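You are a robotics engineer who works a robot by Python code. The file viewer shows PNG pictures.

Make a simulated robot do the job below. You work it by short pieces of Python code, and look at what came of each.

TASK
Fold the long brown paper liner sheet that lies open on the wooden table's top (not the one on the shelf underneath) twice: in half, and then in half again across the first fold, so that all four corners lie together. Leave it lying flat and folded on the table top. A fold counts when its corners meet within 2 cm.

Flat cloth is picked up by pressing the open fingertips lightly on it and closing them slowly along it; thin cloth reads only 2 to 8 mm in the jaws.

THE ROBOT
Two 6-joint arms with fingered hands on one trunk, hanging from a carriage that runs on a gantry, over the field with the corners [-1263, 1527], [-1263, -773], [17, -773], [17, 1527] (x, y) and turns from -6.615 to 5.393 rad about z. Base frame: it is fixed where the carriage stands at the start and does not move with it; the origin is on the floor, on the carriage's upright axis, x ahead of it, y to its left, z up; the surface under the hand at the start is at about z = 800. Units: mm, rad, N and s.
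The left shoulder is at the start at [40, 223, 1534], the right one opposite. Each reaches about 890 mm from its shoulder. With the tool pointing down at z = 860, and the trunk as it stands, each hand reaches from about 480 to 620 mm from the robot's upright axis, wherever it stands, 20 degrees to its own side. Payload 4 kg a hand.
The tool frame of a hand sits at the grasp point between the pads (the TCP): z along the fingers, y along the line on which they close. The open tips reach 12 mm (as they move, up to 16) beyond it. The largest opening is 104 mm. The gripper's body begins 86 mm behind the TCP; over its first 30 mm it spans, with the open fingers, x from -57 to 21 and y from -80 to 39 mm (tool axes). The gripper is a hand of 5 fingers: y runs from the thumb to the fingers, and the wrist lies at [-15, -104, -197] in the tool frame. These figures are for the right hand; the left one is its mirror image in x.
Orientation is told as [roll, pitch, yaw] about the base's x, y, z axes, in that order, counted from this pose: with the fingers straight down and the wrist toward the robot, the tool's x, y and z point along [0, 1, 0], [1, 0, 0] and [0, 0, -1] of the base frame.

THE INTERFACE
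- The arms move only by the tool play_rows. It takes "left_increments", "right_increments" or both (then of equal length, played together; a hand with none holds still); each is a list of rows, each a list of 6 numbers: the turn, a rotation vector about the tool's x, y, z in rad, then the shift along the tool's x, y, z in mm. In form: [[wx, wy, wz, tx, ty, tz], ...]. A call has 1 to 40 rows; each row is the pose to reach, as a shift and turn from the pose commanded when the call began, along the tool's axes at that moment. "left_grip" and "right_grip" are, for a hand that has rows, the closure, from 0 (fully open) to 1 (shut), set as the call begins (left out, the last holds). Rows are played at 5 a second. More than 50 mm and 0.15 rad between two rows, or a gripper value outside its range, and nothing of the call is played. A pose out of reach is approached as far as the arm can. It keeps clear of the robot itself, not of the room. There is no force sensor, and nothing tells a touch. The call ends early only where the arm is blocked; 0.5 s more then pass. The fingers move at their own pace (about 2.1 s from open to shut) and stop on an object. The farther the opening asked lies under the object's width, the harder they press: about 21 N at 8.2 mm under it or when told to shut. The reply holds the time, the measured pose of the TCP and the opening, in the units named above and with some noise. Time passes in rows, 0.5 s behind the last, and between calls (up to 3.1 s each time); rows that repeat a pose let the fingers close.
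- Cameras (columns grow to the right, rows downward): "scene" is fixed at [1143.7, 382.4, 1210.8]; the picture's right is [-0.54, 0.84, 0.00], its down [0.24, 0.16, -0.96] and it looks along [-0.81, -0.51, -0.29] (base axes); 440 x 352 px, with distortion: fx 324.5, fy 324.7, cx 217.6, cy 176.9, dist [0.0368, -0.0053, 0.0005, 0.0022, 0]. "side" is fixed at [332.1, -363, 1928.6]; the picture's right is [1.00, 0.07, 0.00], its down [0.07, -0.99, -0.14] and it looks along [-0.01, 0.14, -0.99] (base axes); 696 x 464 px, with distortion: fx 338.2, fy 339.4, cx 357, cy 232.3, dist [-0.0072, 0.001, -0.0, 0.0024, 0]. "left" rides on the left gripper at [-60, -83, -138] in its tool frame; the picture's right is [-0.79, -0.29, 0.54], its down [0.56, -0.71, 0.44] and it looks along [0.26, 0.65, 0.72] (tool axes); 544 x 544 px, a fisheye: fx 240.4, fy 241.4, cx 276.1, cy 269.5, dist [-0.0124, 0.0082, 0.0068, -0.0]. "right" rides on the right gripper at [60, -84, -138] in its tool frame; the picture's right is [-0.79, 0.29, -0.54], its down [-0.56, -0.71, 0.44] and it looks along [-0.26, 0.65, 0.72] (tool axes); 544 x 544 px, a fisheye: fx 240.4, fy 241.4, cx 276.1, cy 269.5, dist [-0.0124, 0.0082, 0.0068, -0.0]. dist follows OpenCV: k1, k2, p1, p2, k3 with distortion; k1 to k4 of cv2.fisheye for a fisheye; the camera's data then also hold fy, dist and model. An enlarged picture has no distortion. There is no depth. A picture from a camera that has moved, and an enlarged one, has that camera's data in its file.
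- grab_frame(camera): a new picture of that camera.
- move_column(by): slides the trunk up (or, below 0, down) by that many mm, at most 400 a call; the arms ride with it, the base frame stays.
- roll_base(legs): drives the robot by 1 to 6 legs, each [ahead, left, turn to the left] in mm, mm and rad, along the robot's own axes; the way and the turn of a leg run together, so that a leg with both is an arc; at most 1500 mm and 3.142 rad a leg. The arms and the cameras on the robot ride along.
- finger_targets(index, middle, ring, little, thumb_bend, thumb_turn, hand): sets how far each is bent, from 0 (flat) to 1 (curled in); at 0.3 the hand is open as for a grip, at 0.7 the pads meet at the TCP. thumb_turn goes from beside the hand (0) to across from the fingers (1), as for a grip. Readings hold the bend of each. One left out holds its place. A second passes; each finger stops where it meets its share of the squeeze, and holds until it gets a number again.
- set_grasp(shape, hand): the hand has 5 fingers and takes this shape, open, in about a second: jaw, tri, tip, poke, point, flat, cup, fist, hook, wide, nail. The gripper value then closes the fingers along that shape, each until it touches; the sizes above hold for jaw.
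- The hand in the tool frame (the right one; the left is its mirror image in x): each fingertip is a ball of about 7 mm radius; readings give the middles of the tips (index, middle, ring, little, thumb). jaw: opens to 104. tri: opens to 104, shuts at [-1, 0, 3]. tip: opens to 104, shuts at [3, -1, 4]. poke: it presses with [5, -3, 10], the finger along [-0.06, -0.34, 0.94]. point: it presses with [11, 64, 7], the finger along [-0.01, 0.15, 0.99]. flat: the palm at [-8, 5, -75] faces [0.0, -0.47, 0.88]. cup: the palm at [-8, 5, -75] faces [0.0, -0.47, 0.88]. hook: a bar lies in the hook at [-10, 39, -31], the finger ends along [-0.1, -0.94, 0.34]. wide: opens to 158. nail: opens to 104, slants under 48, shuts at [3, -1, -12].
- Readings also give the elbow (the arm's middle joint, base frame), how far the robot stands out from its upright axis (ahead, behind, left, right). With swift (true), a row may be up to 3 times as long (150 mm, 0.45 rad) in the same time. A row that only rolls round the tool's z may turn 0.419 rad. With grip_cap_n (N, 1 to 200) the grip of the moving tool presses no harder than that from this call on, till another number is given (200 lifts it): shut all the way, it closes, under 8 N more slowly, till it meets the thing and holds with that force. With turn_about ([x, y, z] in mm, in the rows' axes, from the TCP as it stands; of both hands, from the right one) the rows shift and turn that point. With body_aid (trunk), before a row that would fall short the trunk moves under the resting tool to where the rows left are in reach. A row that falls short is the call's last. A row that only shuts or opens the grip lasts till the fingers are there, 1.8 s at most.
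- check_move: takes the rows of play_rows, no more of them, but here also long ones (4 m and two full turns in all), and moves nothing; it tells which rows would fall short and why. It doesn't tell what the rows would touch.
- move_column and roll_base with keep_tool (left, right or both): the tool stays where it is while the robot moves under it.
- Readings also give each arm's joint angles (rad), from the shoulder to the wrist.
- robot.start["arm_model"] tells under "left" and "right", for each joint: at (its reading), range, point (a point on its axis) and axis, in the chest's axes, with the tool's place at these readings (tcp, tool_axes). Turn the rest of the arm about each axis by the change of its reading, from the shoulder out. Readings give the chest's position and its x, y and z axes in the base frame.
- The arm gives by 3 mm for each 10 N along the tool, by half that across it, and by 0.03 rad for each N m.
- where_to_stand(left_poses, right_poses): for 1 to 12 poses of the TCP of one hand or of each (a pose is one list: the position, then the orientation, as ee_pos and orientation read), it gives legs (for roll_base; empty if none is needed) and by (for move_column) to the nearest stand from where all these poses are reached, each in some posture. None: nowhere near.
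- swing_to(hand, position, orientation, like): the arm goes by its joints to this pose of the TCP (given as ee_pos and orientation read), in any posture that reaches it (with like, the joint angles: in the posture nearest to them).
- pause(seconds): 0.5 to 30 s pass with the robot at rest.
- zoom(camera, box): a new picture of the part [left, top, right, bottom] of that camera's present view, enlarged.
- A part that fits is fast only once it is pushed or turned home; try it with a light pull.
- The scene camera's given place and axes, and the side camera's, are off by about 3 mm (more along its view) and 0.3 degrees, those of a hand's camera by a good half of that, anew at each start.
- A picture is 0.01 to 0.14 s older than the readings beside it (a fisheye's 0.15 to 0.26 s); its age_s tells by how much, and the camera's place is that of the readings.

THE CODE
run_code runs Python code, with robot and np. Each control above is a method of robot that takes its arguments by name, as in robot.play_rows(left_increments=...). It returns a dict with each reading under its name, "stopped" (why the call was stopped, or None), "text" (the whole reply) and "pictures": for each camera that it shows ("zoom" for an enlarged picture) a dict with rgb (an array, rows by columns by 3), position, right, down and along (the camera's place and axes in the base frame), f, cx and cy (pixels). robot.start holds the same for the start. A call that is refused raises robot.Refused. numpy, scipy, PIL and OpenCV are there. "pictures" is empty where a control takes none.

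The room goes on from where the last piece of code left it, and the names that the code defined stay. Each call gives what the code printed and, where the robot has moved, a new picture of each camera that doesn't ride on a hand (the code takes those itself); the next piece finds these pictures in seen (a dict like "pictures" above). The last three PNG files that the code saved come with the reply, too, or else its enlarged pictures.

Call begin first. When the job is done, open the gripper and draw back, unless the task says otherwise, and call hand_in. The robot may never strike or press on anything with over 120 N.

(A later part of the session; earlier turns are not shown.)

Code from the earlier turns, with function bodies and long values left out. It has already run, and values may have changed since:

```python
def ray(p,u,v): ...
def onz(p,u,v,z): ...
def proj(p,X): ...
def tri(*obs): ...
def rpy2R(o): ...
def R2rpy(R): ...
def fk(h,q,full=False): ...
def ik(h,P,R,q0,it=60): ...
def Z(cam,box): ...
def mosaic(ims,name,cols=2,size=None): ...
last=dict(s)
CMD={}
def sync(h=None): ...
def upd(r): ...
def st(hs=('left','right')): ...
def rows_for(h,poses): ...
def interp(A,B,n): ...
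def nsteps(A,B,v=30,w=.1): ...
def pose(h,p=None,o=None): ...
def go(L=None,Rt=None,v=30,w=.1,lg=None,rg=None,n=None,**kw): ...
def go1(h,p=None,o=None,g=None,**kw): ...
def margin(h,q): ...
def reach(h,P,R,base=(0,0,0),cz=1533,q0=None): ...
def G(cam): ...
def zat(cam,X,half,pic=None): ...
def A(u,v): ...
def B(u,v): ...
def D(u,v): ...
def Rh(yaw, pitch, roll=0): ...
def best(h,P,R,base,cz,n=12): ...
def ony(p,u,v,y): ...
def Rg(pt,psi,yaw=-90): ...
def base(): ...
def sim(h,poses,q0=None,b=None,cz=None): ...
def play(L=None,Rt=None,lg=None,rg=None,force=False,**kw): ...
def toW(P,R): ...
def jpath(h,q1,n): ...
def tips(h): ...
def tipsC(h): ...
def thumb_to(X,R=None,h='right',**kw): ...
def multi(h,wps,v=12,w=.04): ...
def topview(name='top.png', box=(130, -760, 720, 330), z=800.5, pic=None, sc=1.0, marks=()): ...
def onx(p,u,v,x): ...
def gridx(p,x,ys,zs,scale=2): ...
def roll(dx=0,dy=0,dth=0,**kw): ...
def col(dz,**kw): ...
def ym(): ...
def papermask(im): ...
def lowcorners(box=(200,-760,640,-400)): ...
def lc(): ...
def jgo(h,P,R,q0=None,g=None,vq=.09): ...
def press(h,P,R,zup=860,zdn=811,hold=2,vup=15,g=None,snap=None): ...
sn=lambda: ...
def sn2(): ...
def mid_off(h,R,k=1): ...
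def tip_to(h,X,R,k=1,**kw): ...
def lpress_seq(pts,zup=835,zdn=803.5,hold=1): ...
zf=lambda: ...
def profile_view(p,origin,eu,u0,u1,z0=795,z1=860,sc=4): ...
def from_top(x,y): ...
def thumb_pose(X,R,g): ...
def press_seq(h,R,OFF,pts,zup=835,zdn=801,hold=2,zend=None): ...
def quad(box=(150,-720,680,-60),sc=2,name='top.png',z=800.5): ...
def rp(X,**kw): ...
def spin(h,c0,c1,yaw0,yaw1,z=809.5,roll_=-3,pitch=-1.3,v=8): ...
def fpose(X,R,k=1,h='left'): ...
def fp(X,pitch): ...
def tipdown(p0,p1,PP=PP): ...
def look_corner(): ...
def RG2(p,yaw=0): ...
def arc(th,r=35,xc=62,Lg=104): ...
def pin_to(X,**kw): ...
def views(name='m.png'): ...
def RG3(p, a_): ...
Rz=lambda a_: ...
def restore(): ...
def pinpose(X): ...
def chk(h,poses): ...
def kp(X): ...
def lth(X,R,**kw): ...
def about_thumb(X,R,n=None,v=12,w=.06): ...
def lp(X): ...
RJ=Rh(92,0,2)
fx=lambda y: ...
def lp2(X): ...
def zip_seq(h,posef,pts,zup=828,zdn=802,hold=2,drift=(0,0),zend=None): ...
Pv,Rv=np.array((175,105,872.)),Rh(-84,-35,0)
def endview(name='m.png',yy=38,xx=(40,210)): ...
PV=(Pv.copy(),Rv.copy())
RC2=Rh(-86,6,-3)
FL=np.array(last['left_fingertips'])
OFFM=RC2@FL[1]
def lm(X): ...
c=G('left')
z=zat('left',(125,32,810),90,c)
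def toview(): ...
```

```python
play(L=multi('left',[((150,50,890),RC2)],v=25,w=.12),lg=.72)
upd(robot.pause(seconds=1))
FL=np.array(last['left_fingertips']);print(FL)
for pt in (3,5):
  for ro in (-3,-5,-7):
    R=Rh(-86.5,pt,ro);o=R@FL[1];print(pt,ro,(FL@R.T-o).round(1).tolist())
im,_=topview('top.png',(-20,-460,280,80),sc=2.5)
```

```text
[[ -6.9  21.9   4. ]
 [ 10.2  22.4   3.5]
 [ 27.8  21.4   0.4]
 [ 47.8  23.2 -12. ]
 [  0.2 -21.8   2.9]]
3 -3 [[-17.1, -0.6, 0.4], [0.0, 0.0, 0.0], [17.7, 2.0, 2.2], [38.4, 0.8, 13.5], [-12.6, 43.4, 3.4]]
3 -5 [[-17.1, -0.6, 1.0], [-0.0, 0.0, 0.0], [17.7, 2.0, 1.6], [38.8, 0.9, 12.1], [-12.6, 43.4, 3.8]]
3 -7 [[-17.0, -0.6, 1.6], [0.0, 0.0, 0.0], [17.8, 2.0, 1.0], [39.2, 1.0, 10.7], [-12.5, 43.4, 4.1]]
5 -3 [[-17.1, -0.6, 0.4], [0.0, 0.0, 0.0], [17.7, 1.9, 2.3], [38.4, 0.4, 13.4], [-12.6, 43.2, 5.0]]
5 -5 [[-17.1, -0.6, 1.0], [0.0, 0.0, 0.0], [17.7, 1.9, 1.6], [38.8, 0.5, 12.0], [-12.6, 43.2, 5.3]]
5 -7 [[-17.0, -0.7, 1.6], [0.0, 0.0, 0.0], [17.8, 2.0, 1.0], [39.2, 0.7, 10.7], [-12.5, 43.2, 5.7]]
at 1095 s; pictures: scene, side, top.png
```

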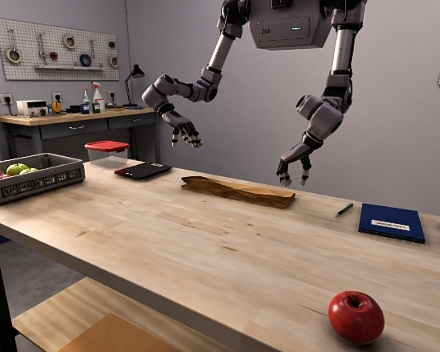

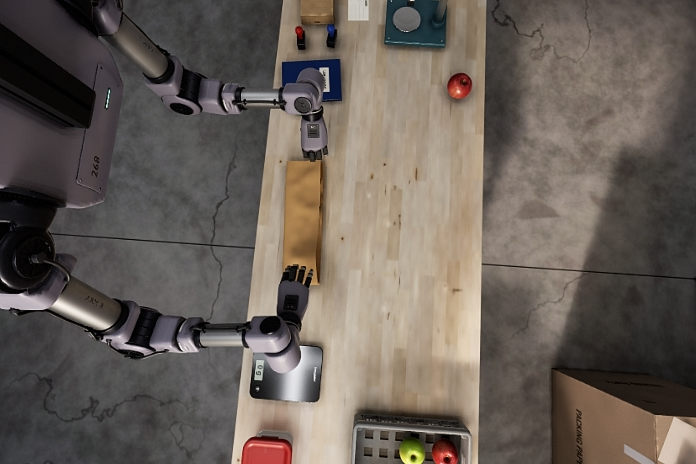

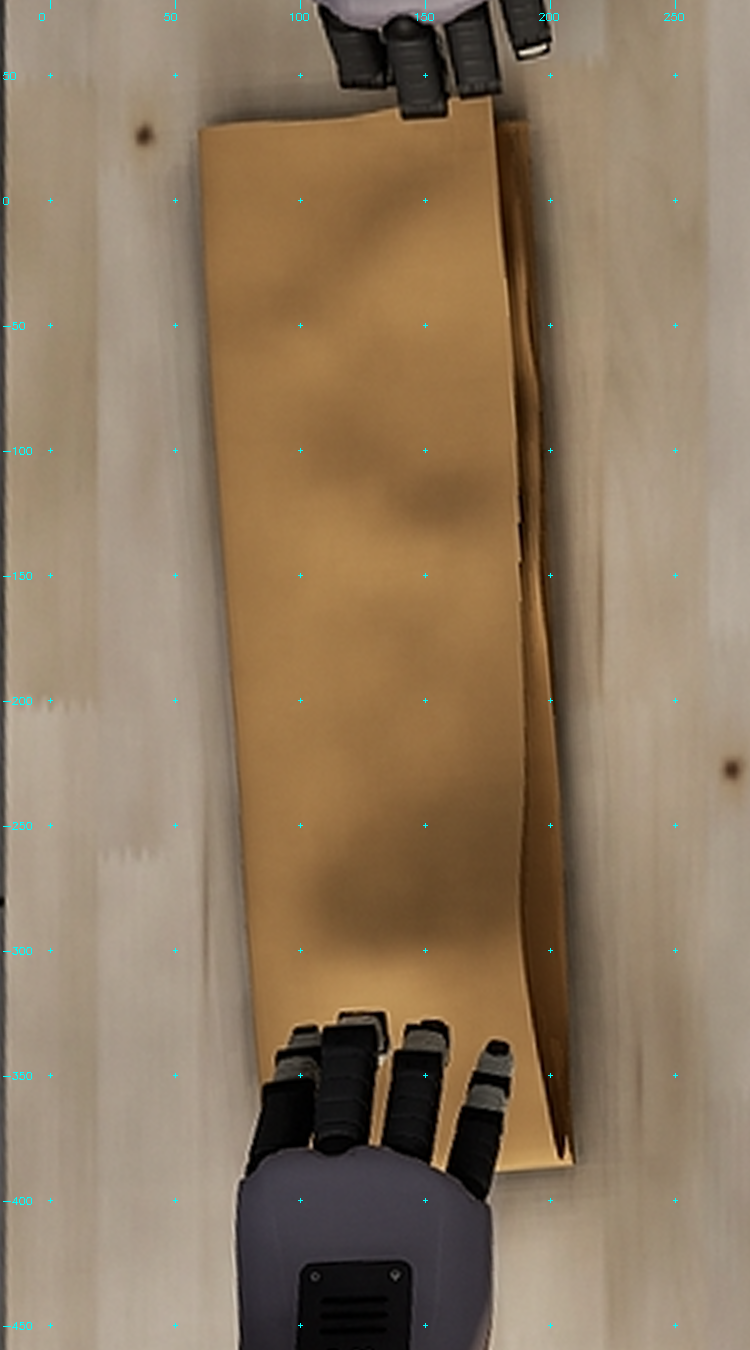

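```python
roll(0,-55,keep_tool='left');print(base())
RI=Rh(-87.5,4,-6);OFFI=RI@FL[1]
def li(X): return (np.array(X,float)-OFFI,RI)
fx=lambda y: np.interp(y,[-394,-350,-100,30],[87,84,66,61])
play(L=multi('left',[li((fx(20)+100,20,870))],v=20))
for dx in (100,66,35):
    zip_seq('left',li,[(fx(y)+dx,y) for y in (20,0,-20,-40,-60)],zup=842,zdn=800,hold=2,zend=860)
toview();endview(yy=30);im,_=topview('top.png',(-20,-460,280,80),sc=2.5)
```

```text
((-209.7, -196.5, 0.007), 1472.8)
[ 99.6 245.6 939.1] [[171.  83. 885.]
 [190.  85. 885.]
 [207.  89. 887.]
 [225.  97. 899.]
 [175. 120. 860.]]
at 1148 s; pictures: scene, side, m.png, top.png
```

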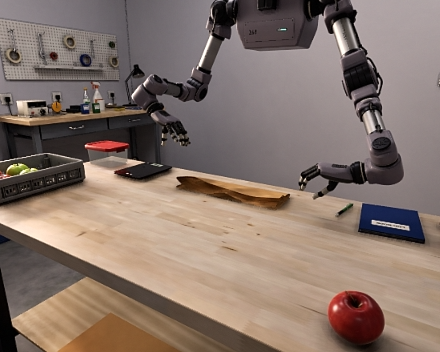

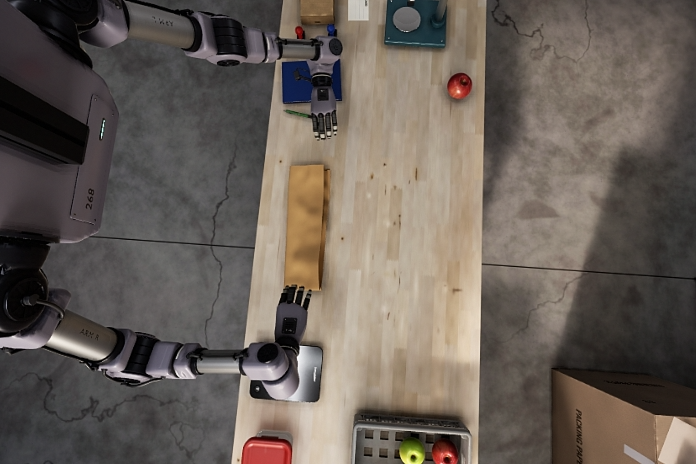

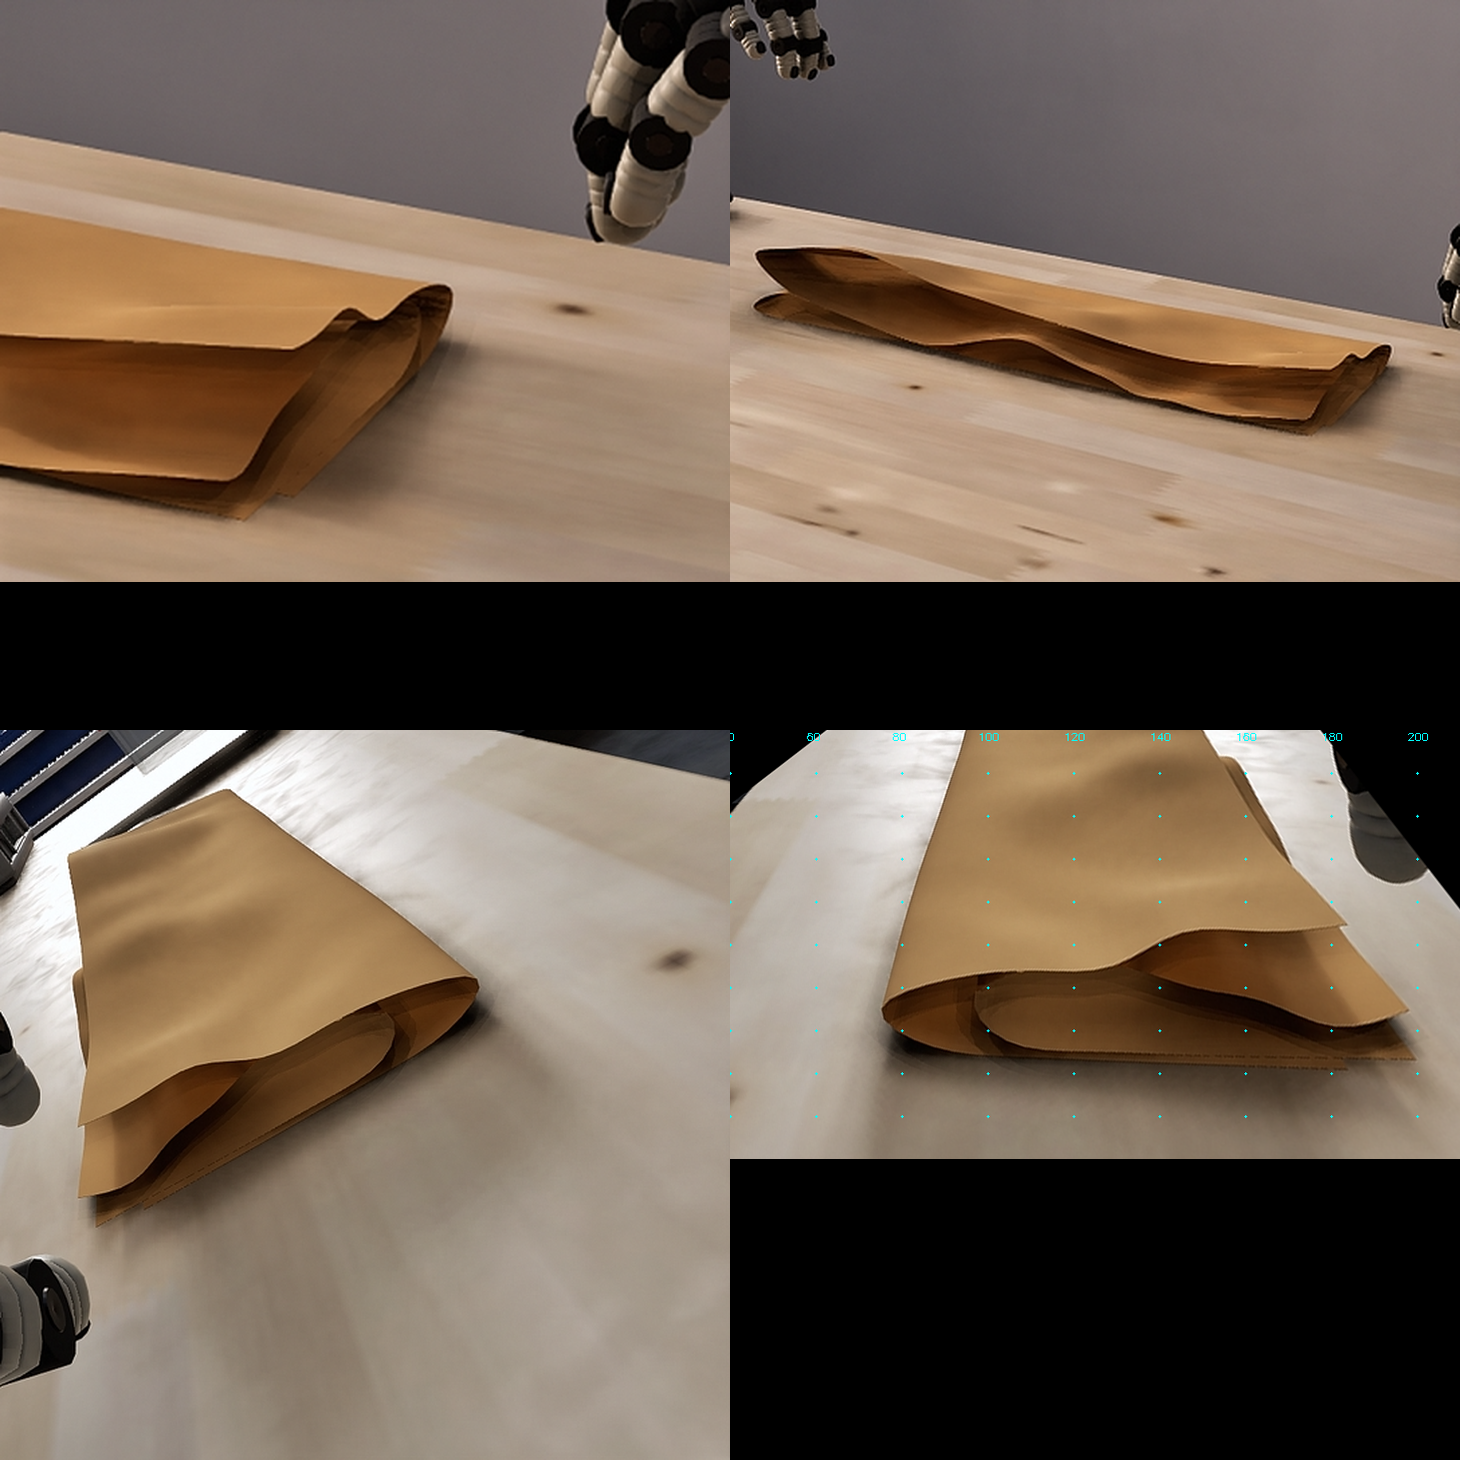

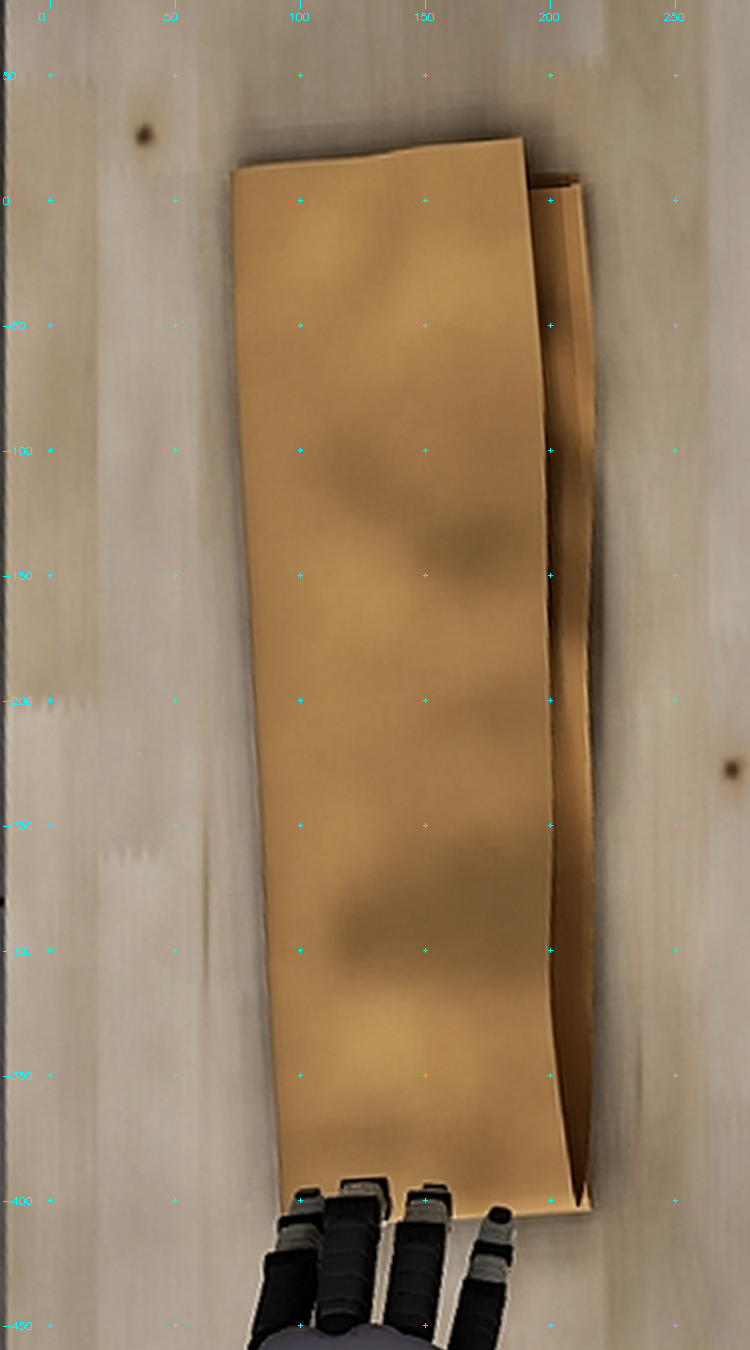

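```python
play(Rt=multi('right',[((176,-336,890),Rh(92,-8,2))],v=25))
play(Rt=multi('right',[((176,-336,820),Rh(92,-8,2)),((176,-336,810.5),RJ)],v=7,w=.03))
print(tips('right').round(1))
endview('m1.png',yy=10,xx=(55,225))
im,_=topview('top.png',(-20,-460,280,80),sc=2.5)
```

```text
[[ 162.1 -278.1  810.5]
 [ 182.9 -278.3  808.8]
 [ 204.1 -277.9  811. ]
 [ 227.5 -280.5  828.7]
 [ 176.7 -397.2  810.9]]
[ 99.2 246.5 940.4] [[171.  83. 883.]
 [189.  85. 883.]
 [206.  89. 886.]
 [225.  97. 897.]
 [174. 121. 858.]]
at 1153 s; pictures: scene, side, m1.png, top.png
```

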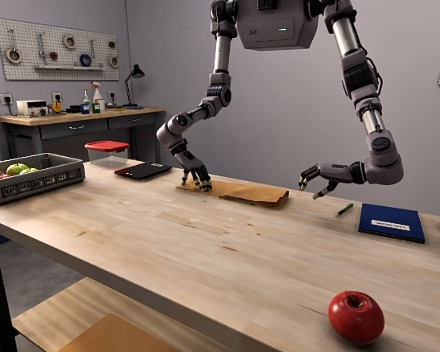

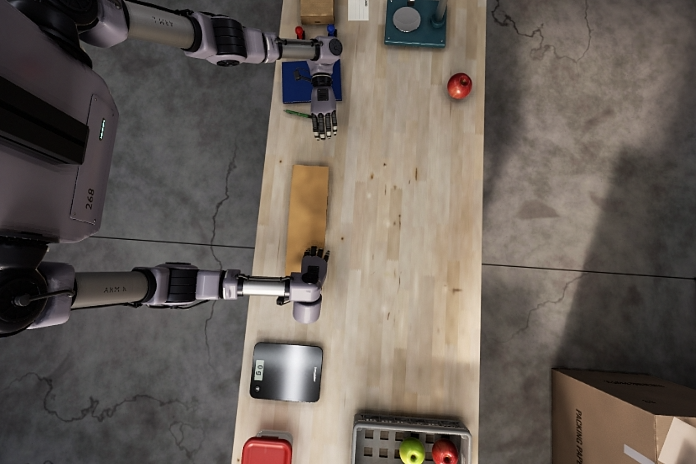

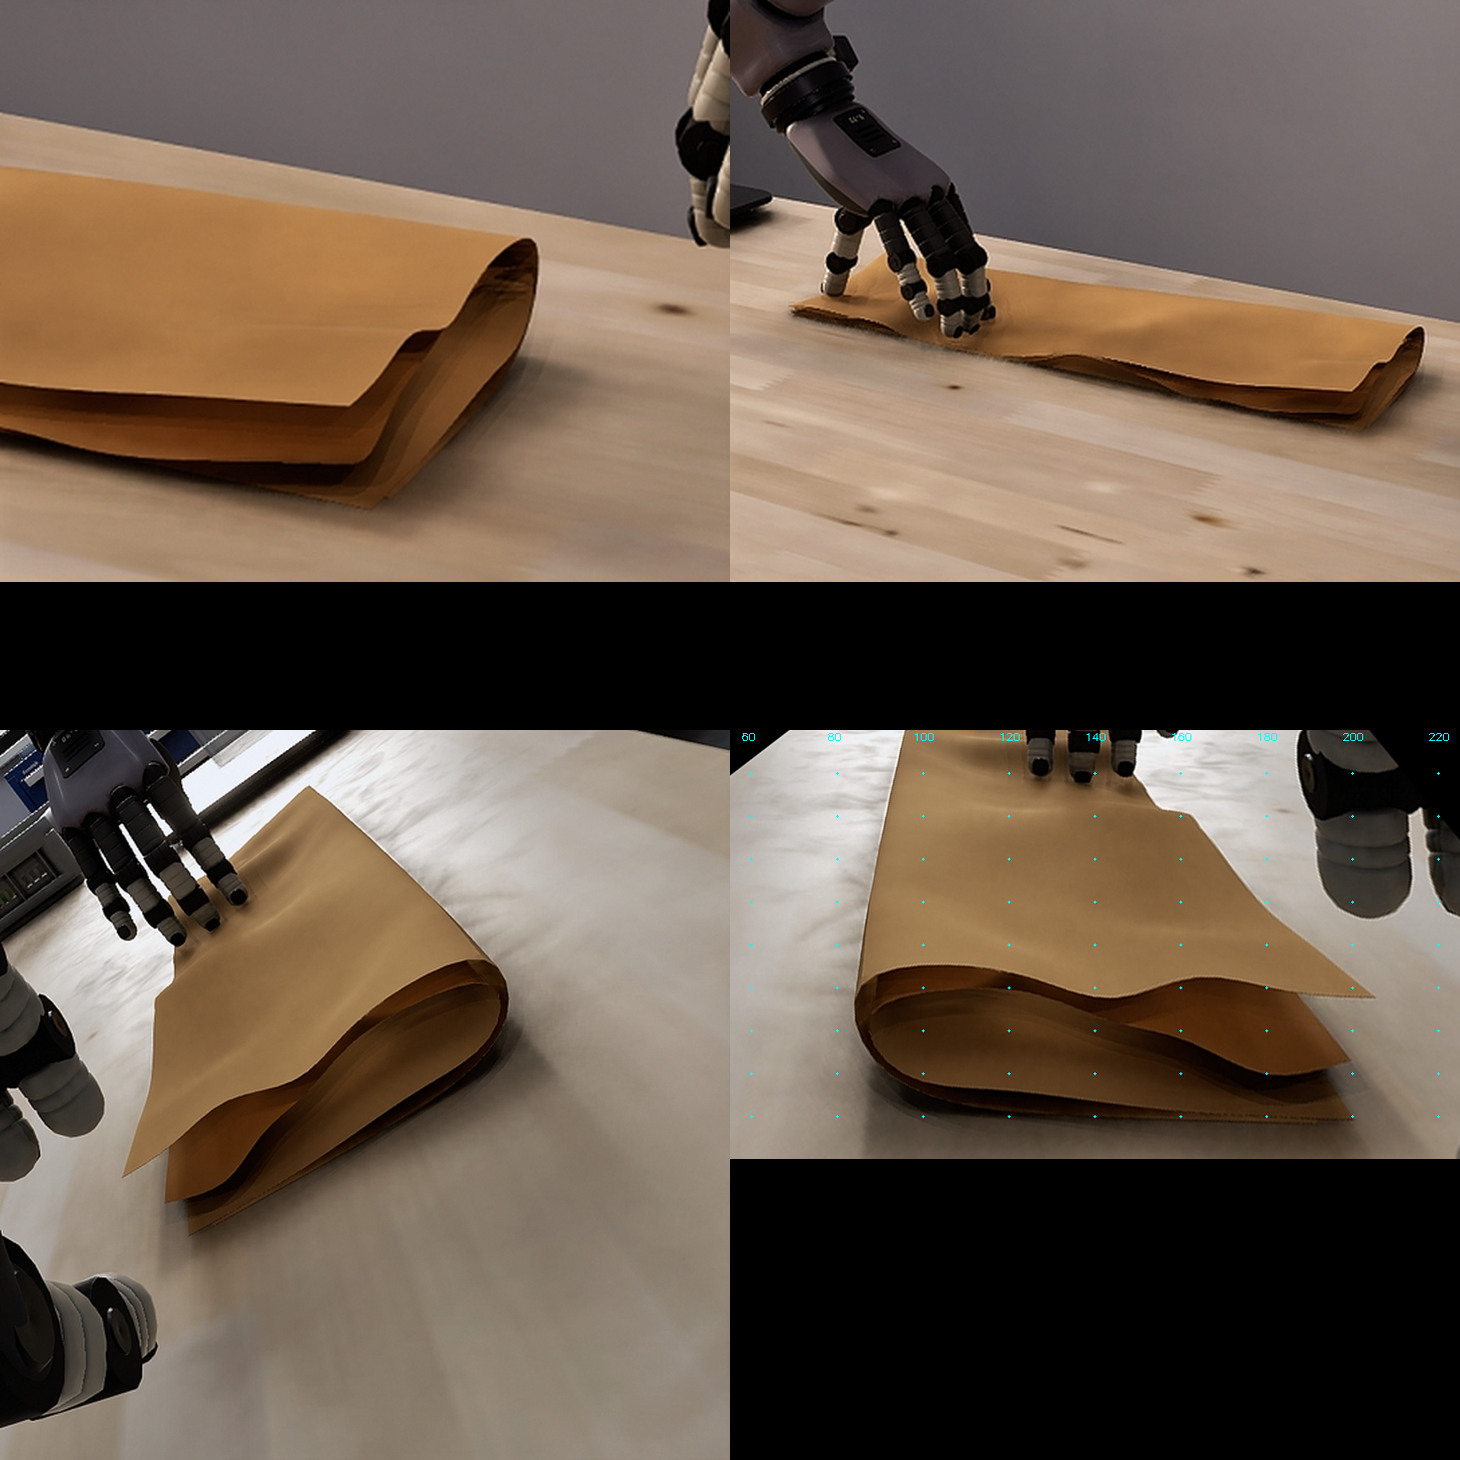

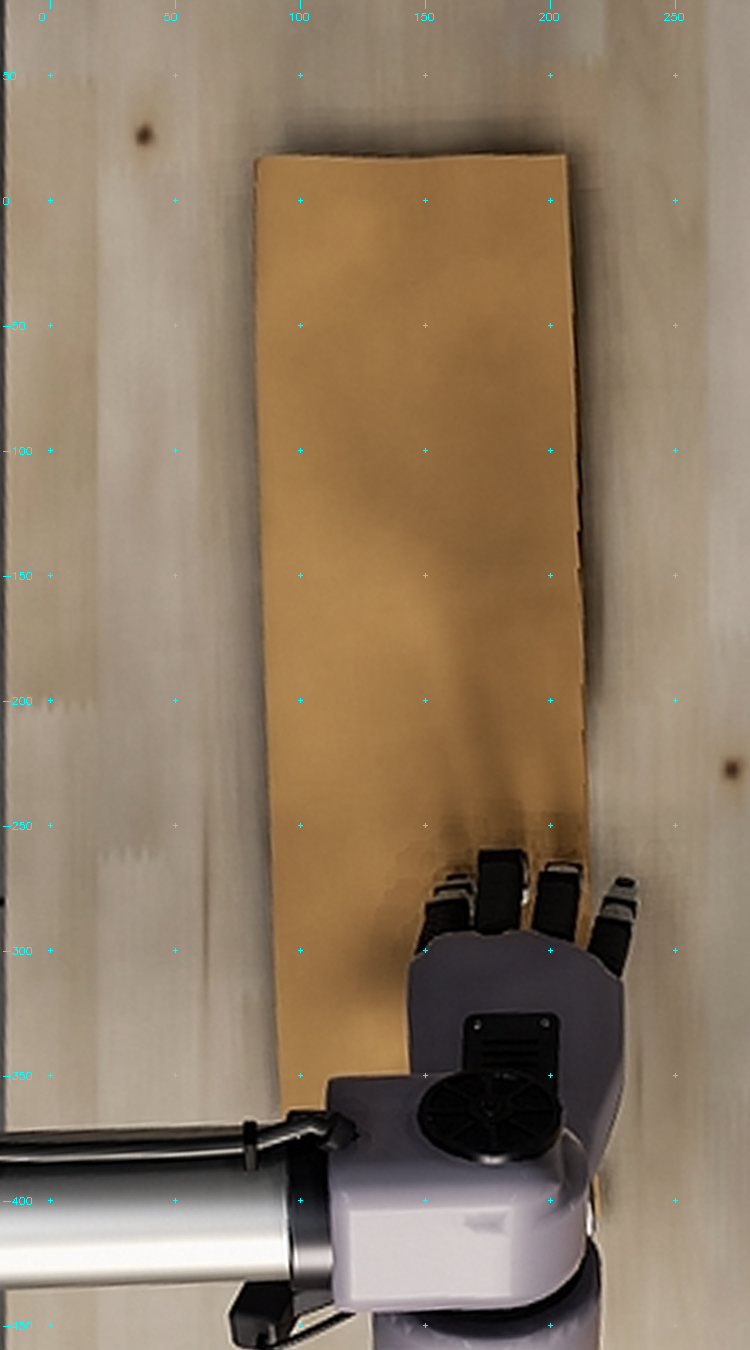

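```python
play(L=multi('left',[li((153,2,870))],v=25,w=.12))
play(L=multi('left',[li((153,2,812.5))],v=8)+[li((153,2,812.5))]*5)
print(tips('left').round(1))
c=G('left');z1=zat('left',(135,12,810),90,c);s1=zat('scene',(145,0,830),25)
toview()
c=G('left');z=zat('left',(140,10,825),80,c)
pv=profile_view(z,(0,10,0),np.array([1.,0,0]),55,225,790,890,sc=4.3)
mosaic([s1,z1,zat('scene',(145,0,830),25),pv],'m.png',2,size=730)
```

```text
[[133.1   1.  815.1]
 [151.3   1.9 813.2]
 [168.7   2.4 814.2]
 [189.7   1.1 824.9]
 [138.7  45.6 817.9]]
at 1161 s; pictures: scene, side, m.png
```

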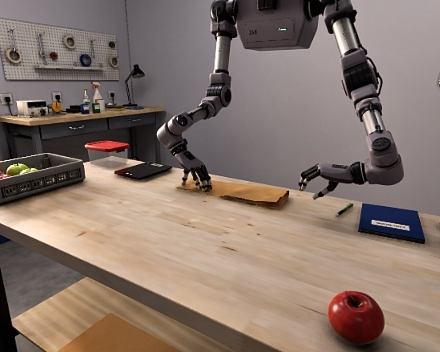

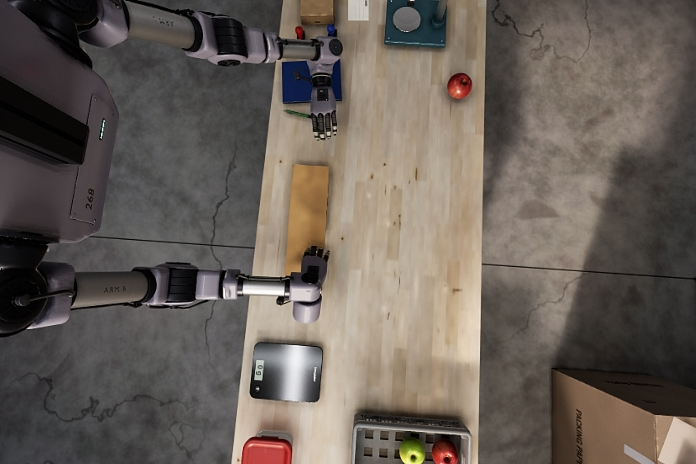

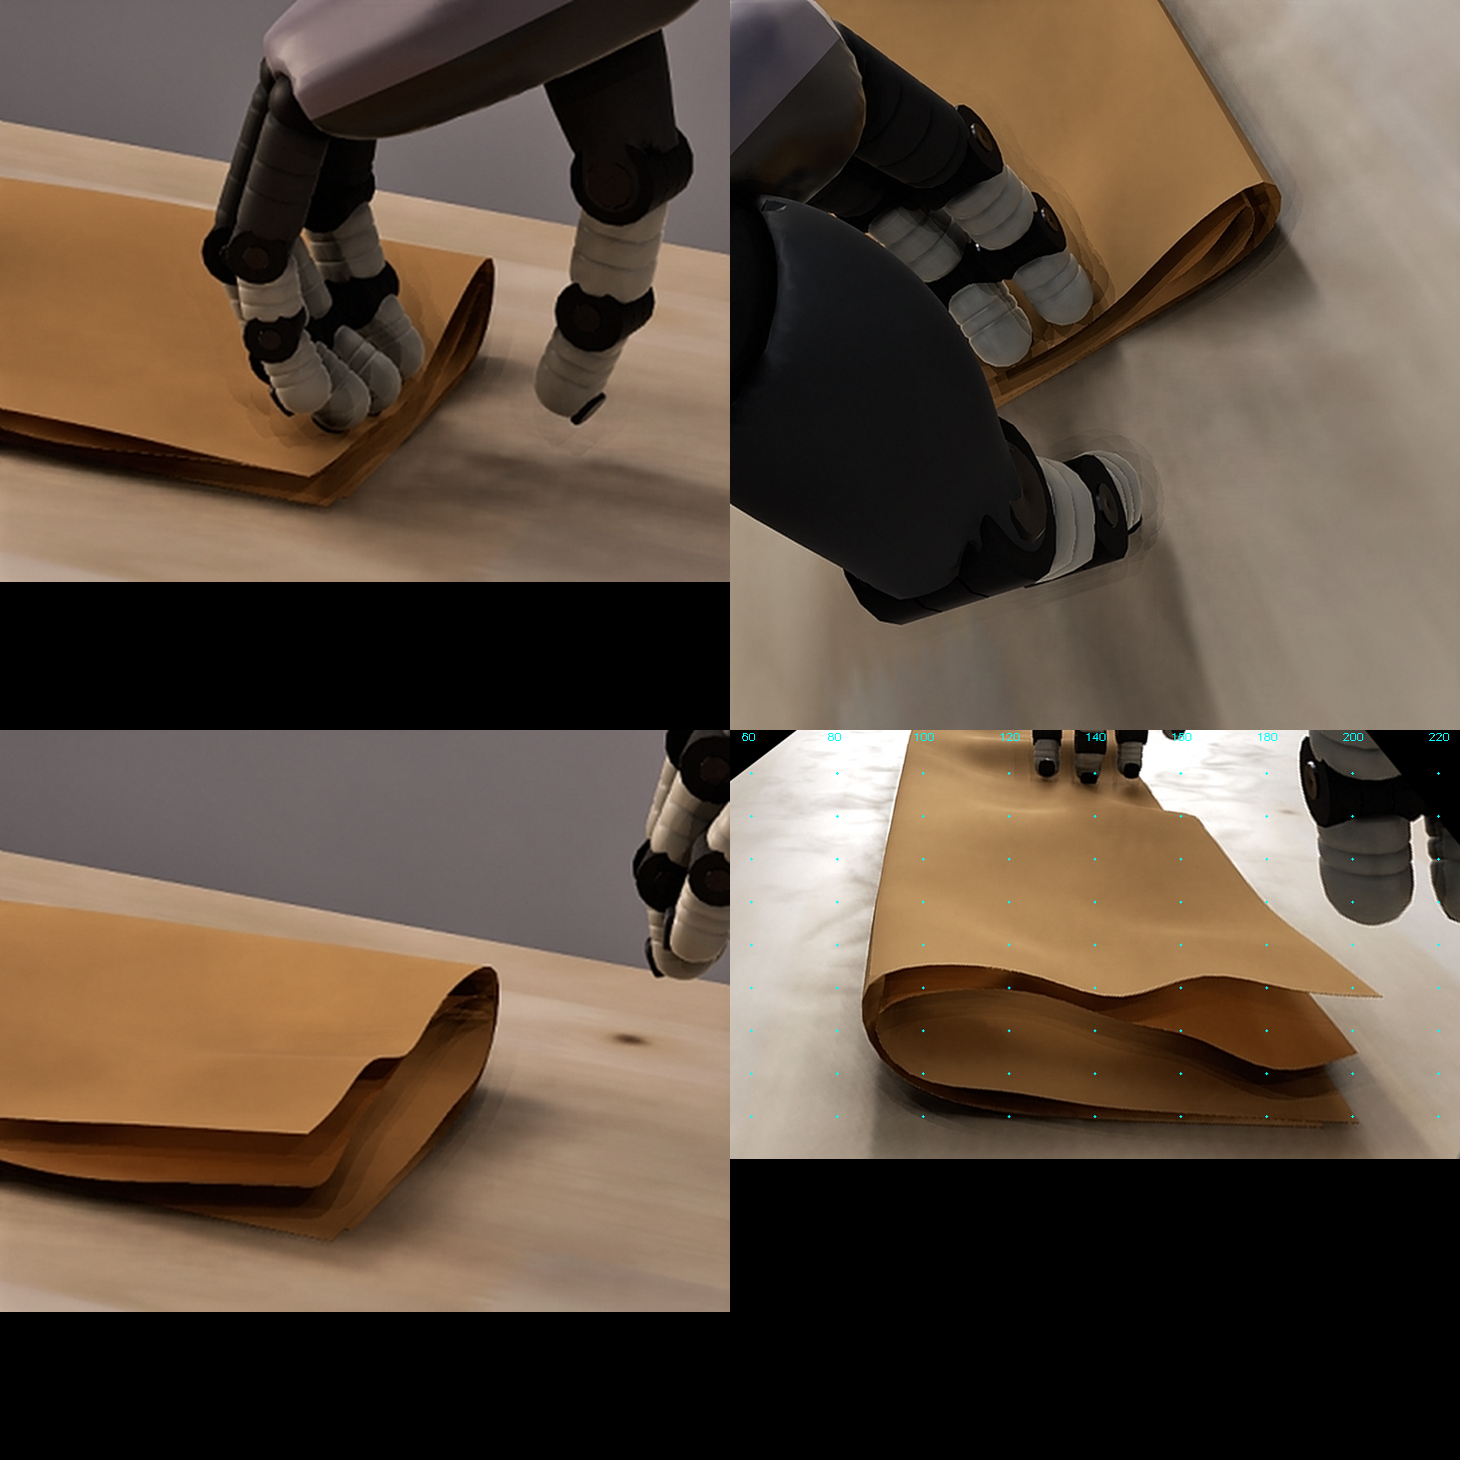

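```python
def test_press(X,zdn=800,hold=8,yy=10,xx=(55,225),posef=None):
    posef=posef or li
    play(L=multi('left',[posef((X[0],X[1],865))],v=25,w=.12))
    play(L=multi('left',[posef((X[0],X[1],813))],v=9)+interp(posef((X[0],X[1],813)),posef((X[0],X[1],zdn)),4)+[posef((X[0],X[1],zdn))]*hold)
    print(tips('left').round(1))
    c=G('left');z1=zat('left',(np.mean(xx)-5,yy+2,810),90,c);s1=zat('scene',(np.mean(xx)+5,yy-10,830),25)
    toview()
    c=G('left');z=zat('left',(np.mean(xx),yy,825),80,c)
    pv=profile_view(z,(0,yy,0),np.array([1.,0,0]),xx[0],xx[1],790,890,sc=4.3)
    mosaic([s1,z1,zat('scene',(np.mean(xx)+5,yy-10,830),25),pv],'m.png',2,size=730)
test_press((153,2))
```

```text
[[ 1.355e+02 -1.500e+00  8.094e+02]
 [ 1.546e+02  2.200e+00  8.092e+02]
 [ 1.722e+02  1.800e+00  8.103e+02]
 [ 1.932e+02  3.000e-01  8.205e+02]
 [ 1.421e+02  4.460e+01  8.123e+02]]
at 1170 s; pictures: scene, side, m.png
```

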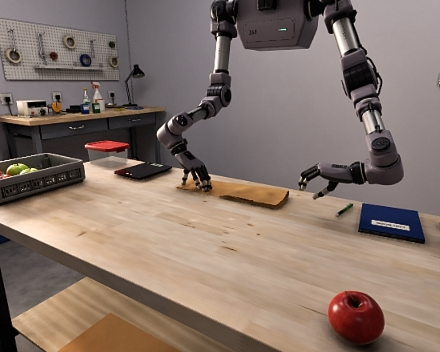

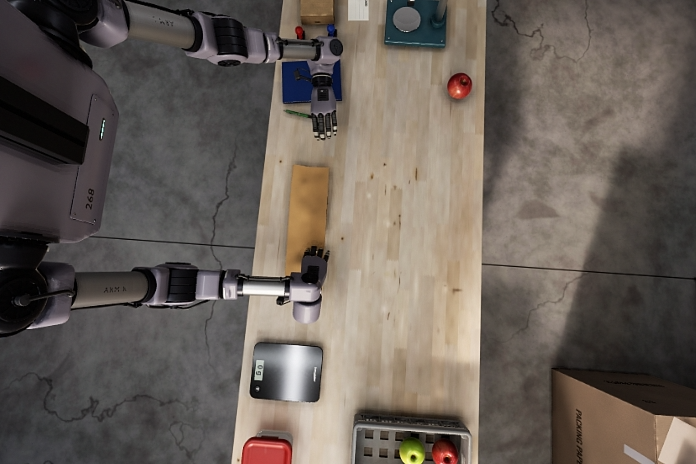

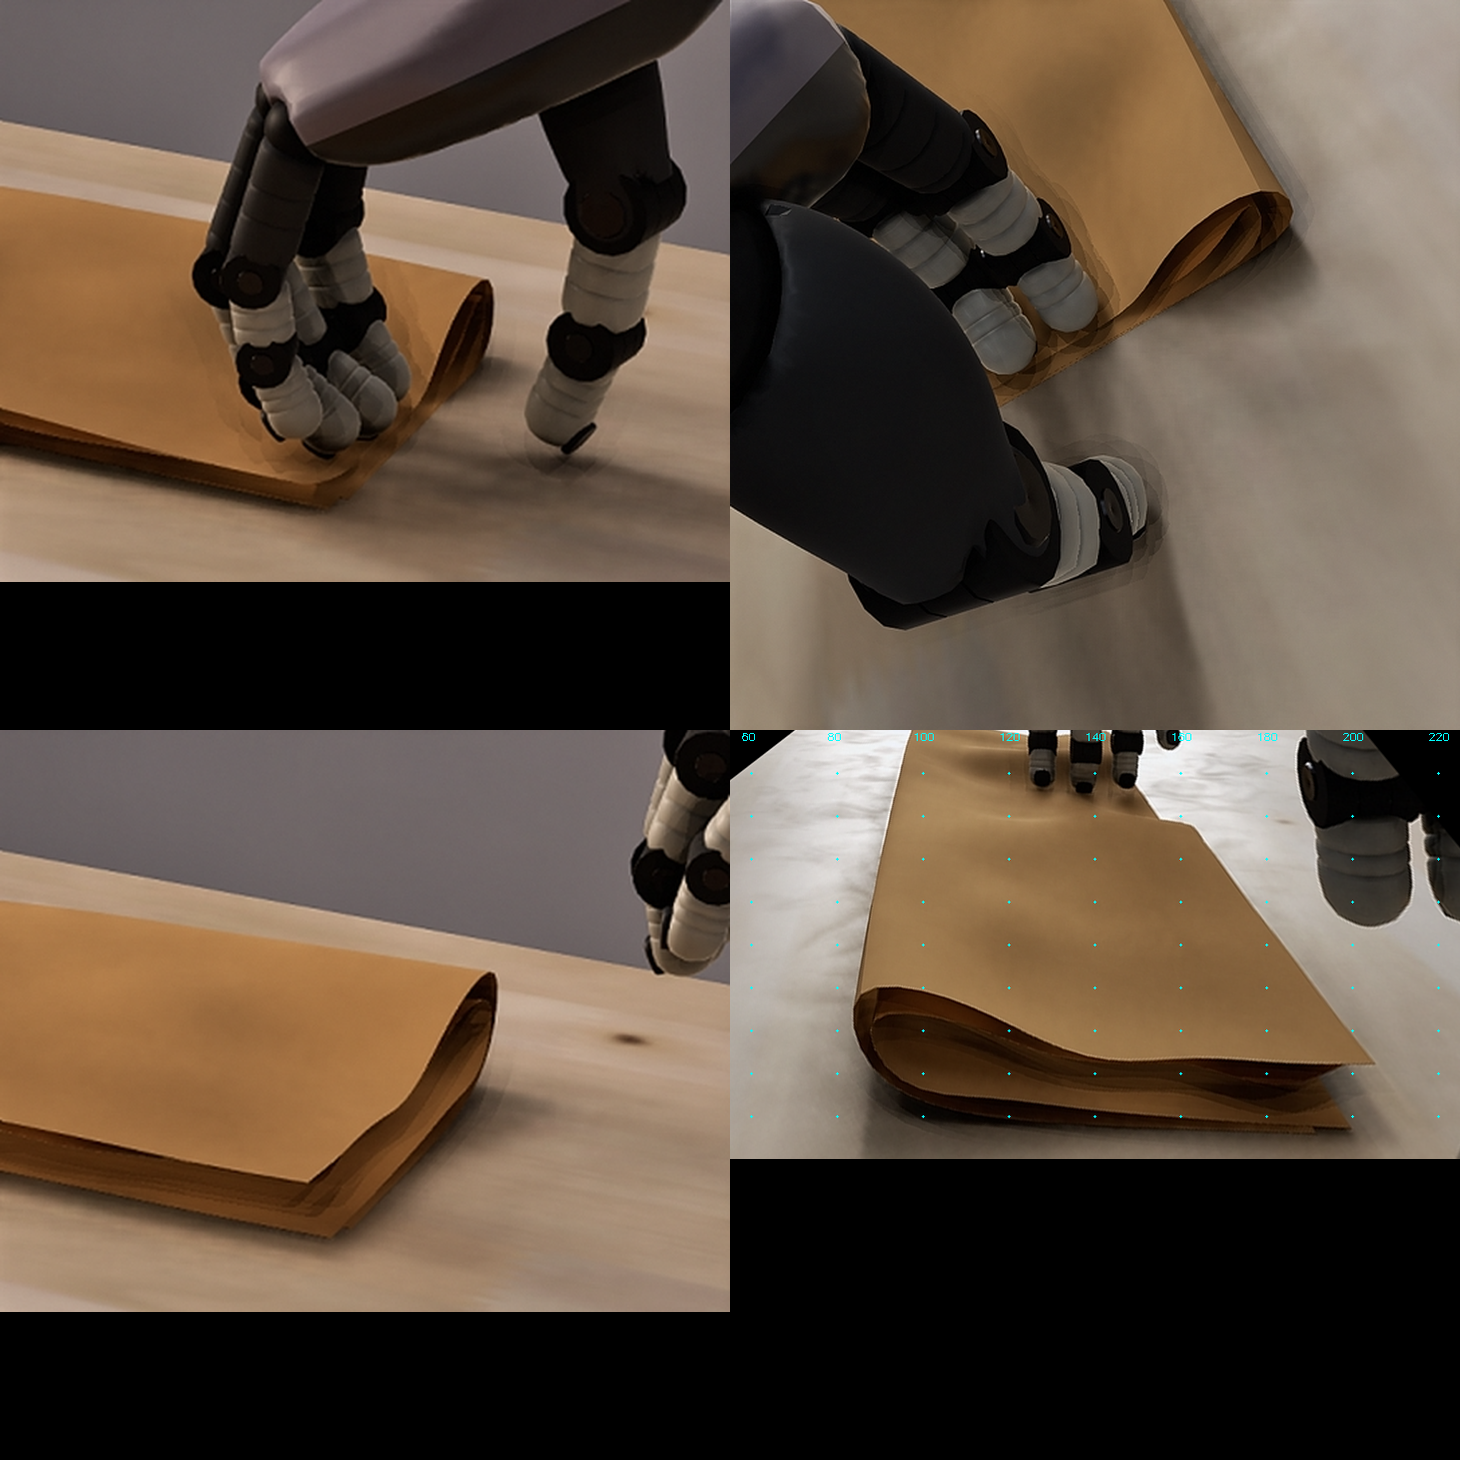

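```python
play(L=multi('left',[lp((130,20,930))],v=25,w=.1))
upd(robot.set_grasp(shape='flat',hand='left'));print(last['left_bend'])
for i in range(4):
    upd(robot.finger_targets(hand='left',index=.3,middle=.28,ring=.3,little=.1,thumb_bend=0,thumb_turn=.1))
    bb=last['left_bend']
    if bb[5]<.2 and abs(bb[0]-.3)<.02 and abs(bb[2]-.3)<.02: break
print(last['left_bend'])
FTL=np.array(last['left_fingertips']);RL=Rh(-88,-16,-3.5);OFFLK=RL@FTL[0];print((FTL@RL.T-OFFLK).round(1))
PR=CMD['right']
col(45,keep_tool='both');roll(0,-18,keep_tool='both');print(base())
play(Rt=multi('right',[((176,-336,810),RJ)],v=4))
print(chk('left',[lp((160,-240,835)),lp((160,-240,800)),lp((128,-240,800)),lp((150,-5,800)),lp((90,0,800))])[:250])
im,_=topview('top.png',(-20,-460,280,80),sc=2.5)
```

```text
[0.05, 0.05, 0.03, 0.06, 0.75, 0.05]
[0.33, 0.28, 0.3, 0.1, 0.0, 0.1]
[[  0.   -0.    0. ]
 [ 21.2  -6.5   0.3]
 [ 42.5  -0.8   0.8]
 [ 71.3  -2.1  30. ]
 [-92.3 126.5  51.3]]
((-206.8, -214.5, 0.016), 1517.4)
left hand would fall short: row 2, 4, 5 (row 2: the arm is stretched; short by 12.0 mm and 0.0 rad; the last pose is in reach with the trunk moved by -100.0 mm; with body_aid the robot looks for a place from which the rows are in reach)
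left fingerti
at 1181 s; pictures: scene, side, top.png
```

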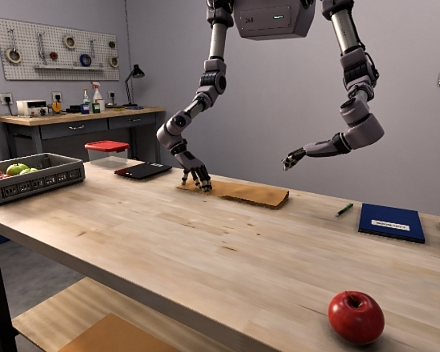

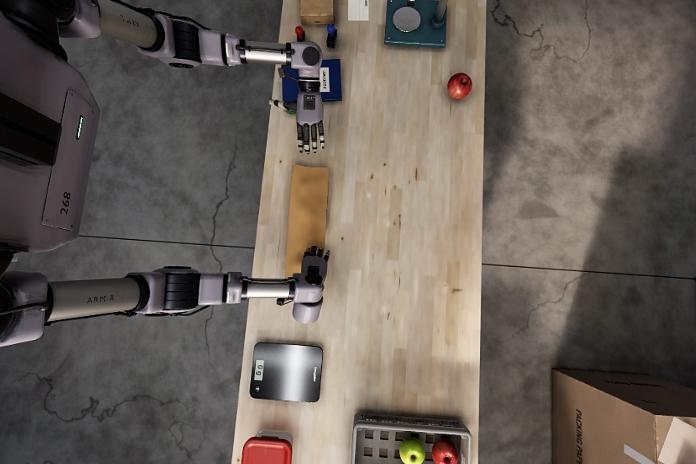

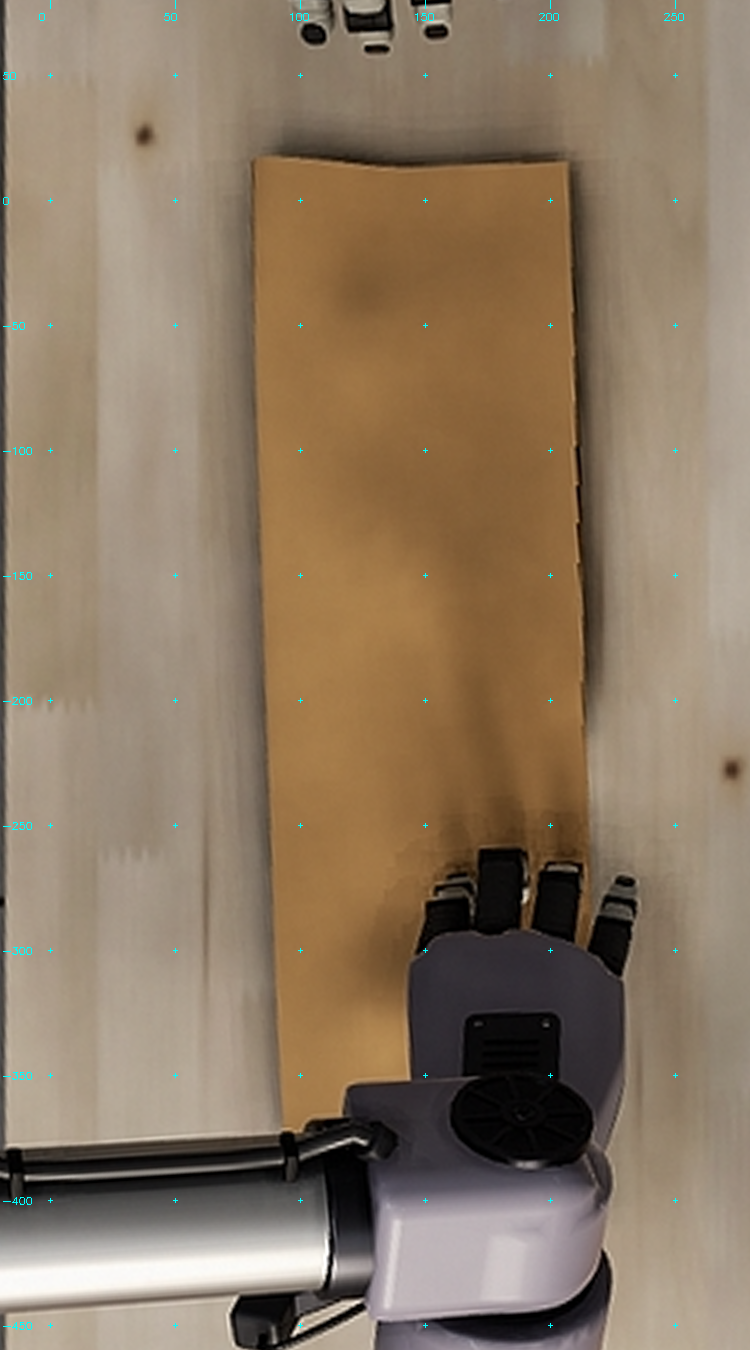

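```python
col(-28,keep_tool='both');play(Rt=multi('right',[((176,-336,810),RJ)],v=4))
def lq(X):
    R=Rh(-88,np.interp(X[1],[-240,-100,0],[-17,-8,-2]),-3.8);return (np.array(X,float)-R@FTL[0],R)
print(chk('left',[lq((160,-240,835)),lq((160,-240,800)),lq((128,-240,800)),lq((105,-160,800)),lq((150,-5,800)),lq((90,0,800))])[:250])
fx=lambda y: np.interp(y,[-410,-250,-100,10],[94,88,82,77])
play(L=multi('left',[lq((160,-120,900)),lq((fx(-245)+73,-245,860))],v=30,w=.1))
zip_seq('left',lq,[(fx(y)+73,y) for y in (-245,-215,-185,-155,-125,-95,-65,-35,-5)],zup=836,zdn=801,hold=3,zend=870)
def look2(name='m.png',xc=145,y0=10):
    mosaic([zat('scene',(xc,y0-10,830),25),zat('scene',(xc,y0-210,830),65)],name,2,size=740)
look2()
```

```text
every row is in reach
left fingertips at the last pose, as now bent (base frame): [[90.0, -2.0, 800.0], [111.0, -7.0, 798.0], [132.0, -2.0, 800.0], [161.0, -10.0, 827.0], [-1.0, 109.0, 882.0]]
at 1215 s; pictures: scene, side, m.png
```

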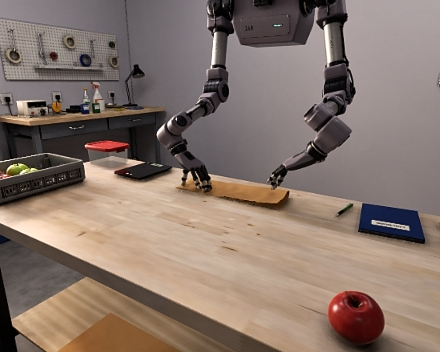

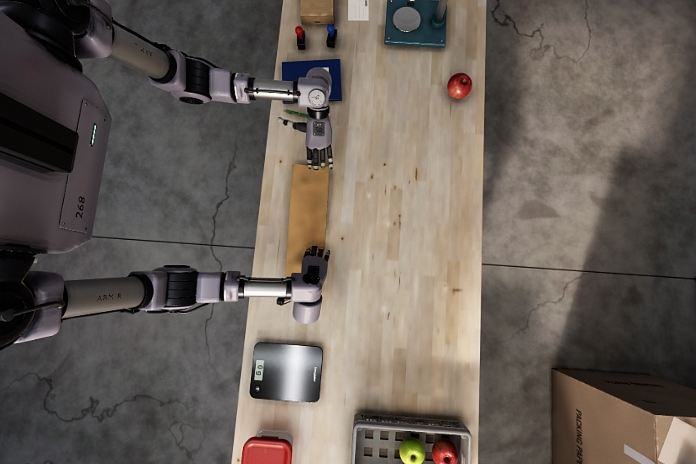

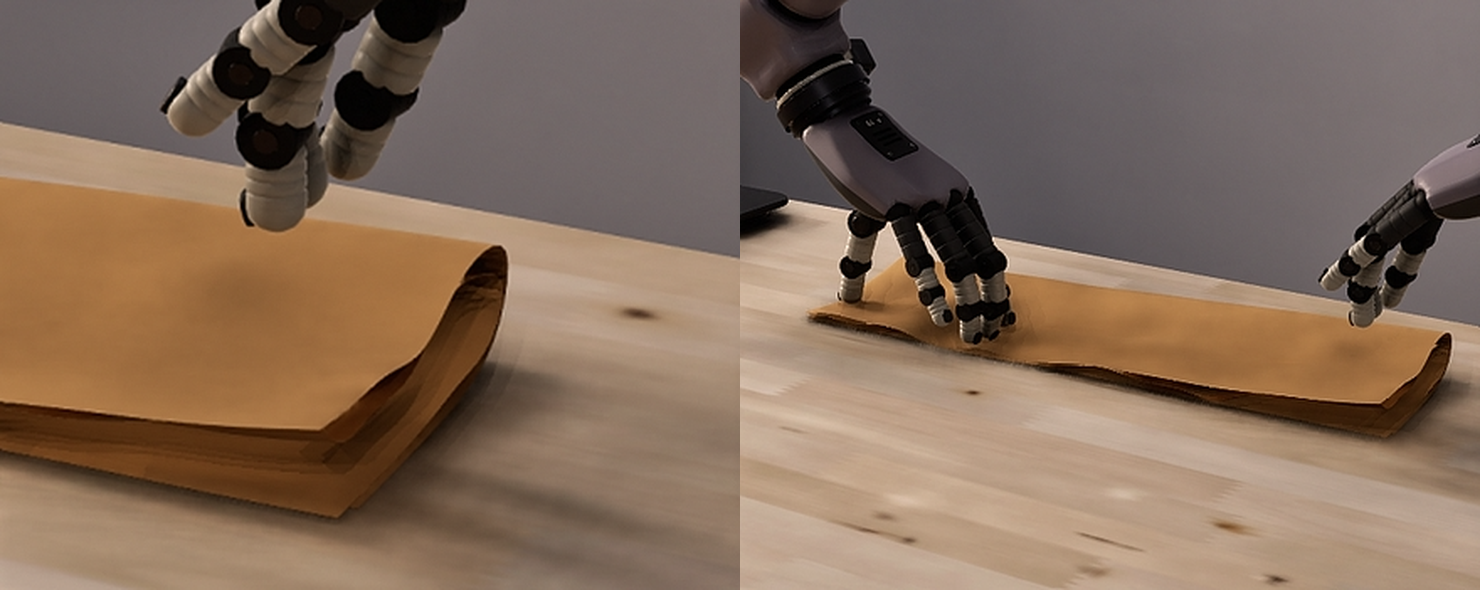

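```python
play(L=multi('left',[lq((fx(-130)+18,-130,865))],v=30,w=.1))
zip_seq('left',lq,[(fx(y)+18,y) for y in (-130,-108,-86,-64,-44,-26,-10,3)],zup=838,zdn=801,hold=3,zend=875,drift=(-1,0))
look2('m1.png')
im,_=topview('top.png',(20,-300,280,60),sc=3)
```

```text
at 1247 s; pictures: scene, side, m1.png, top.png
```

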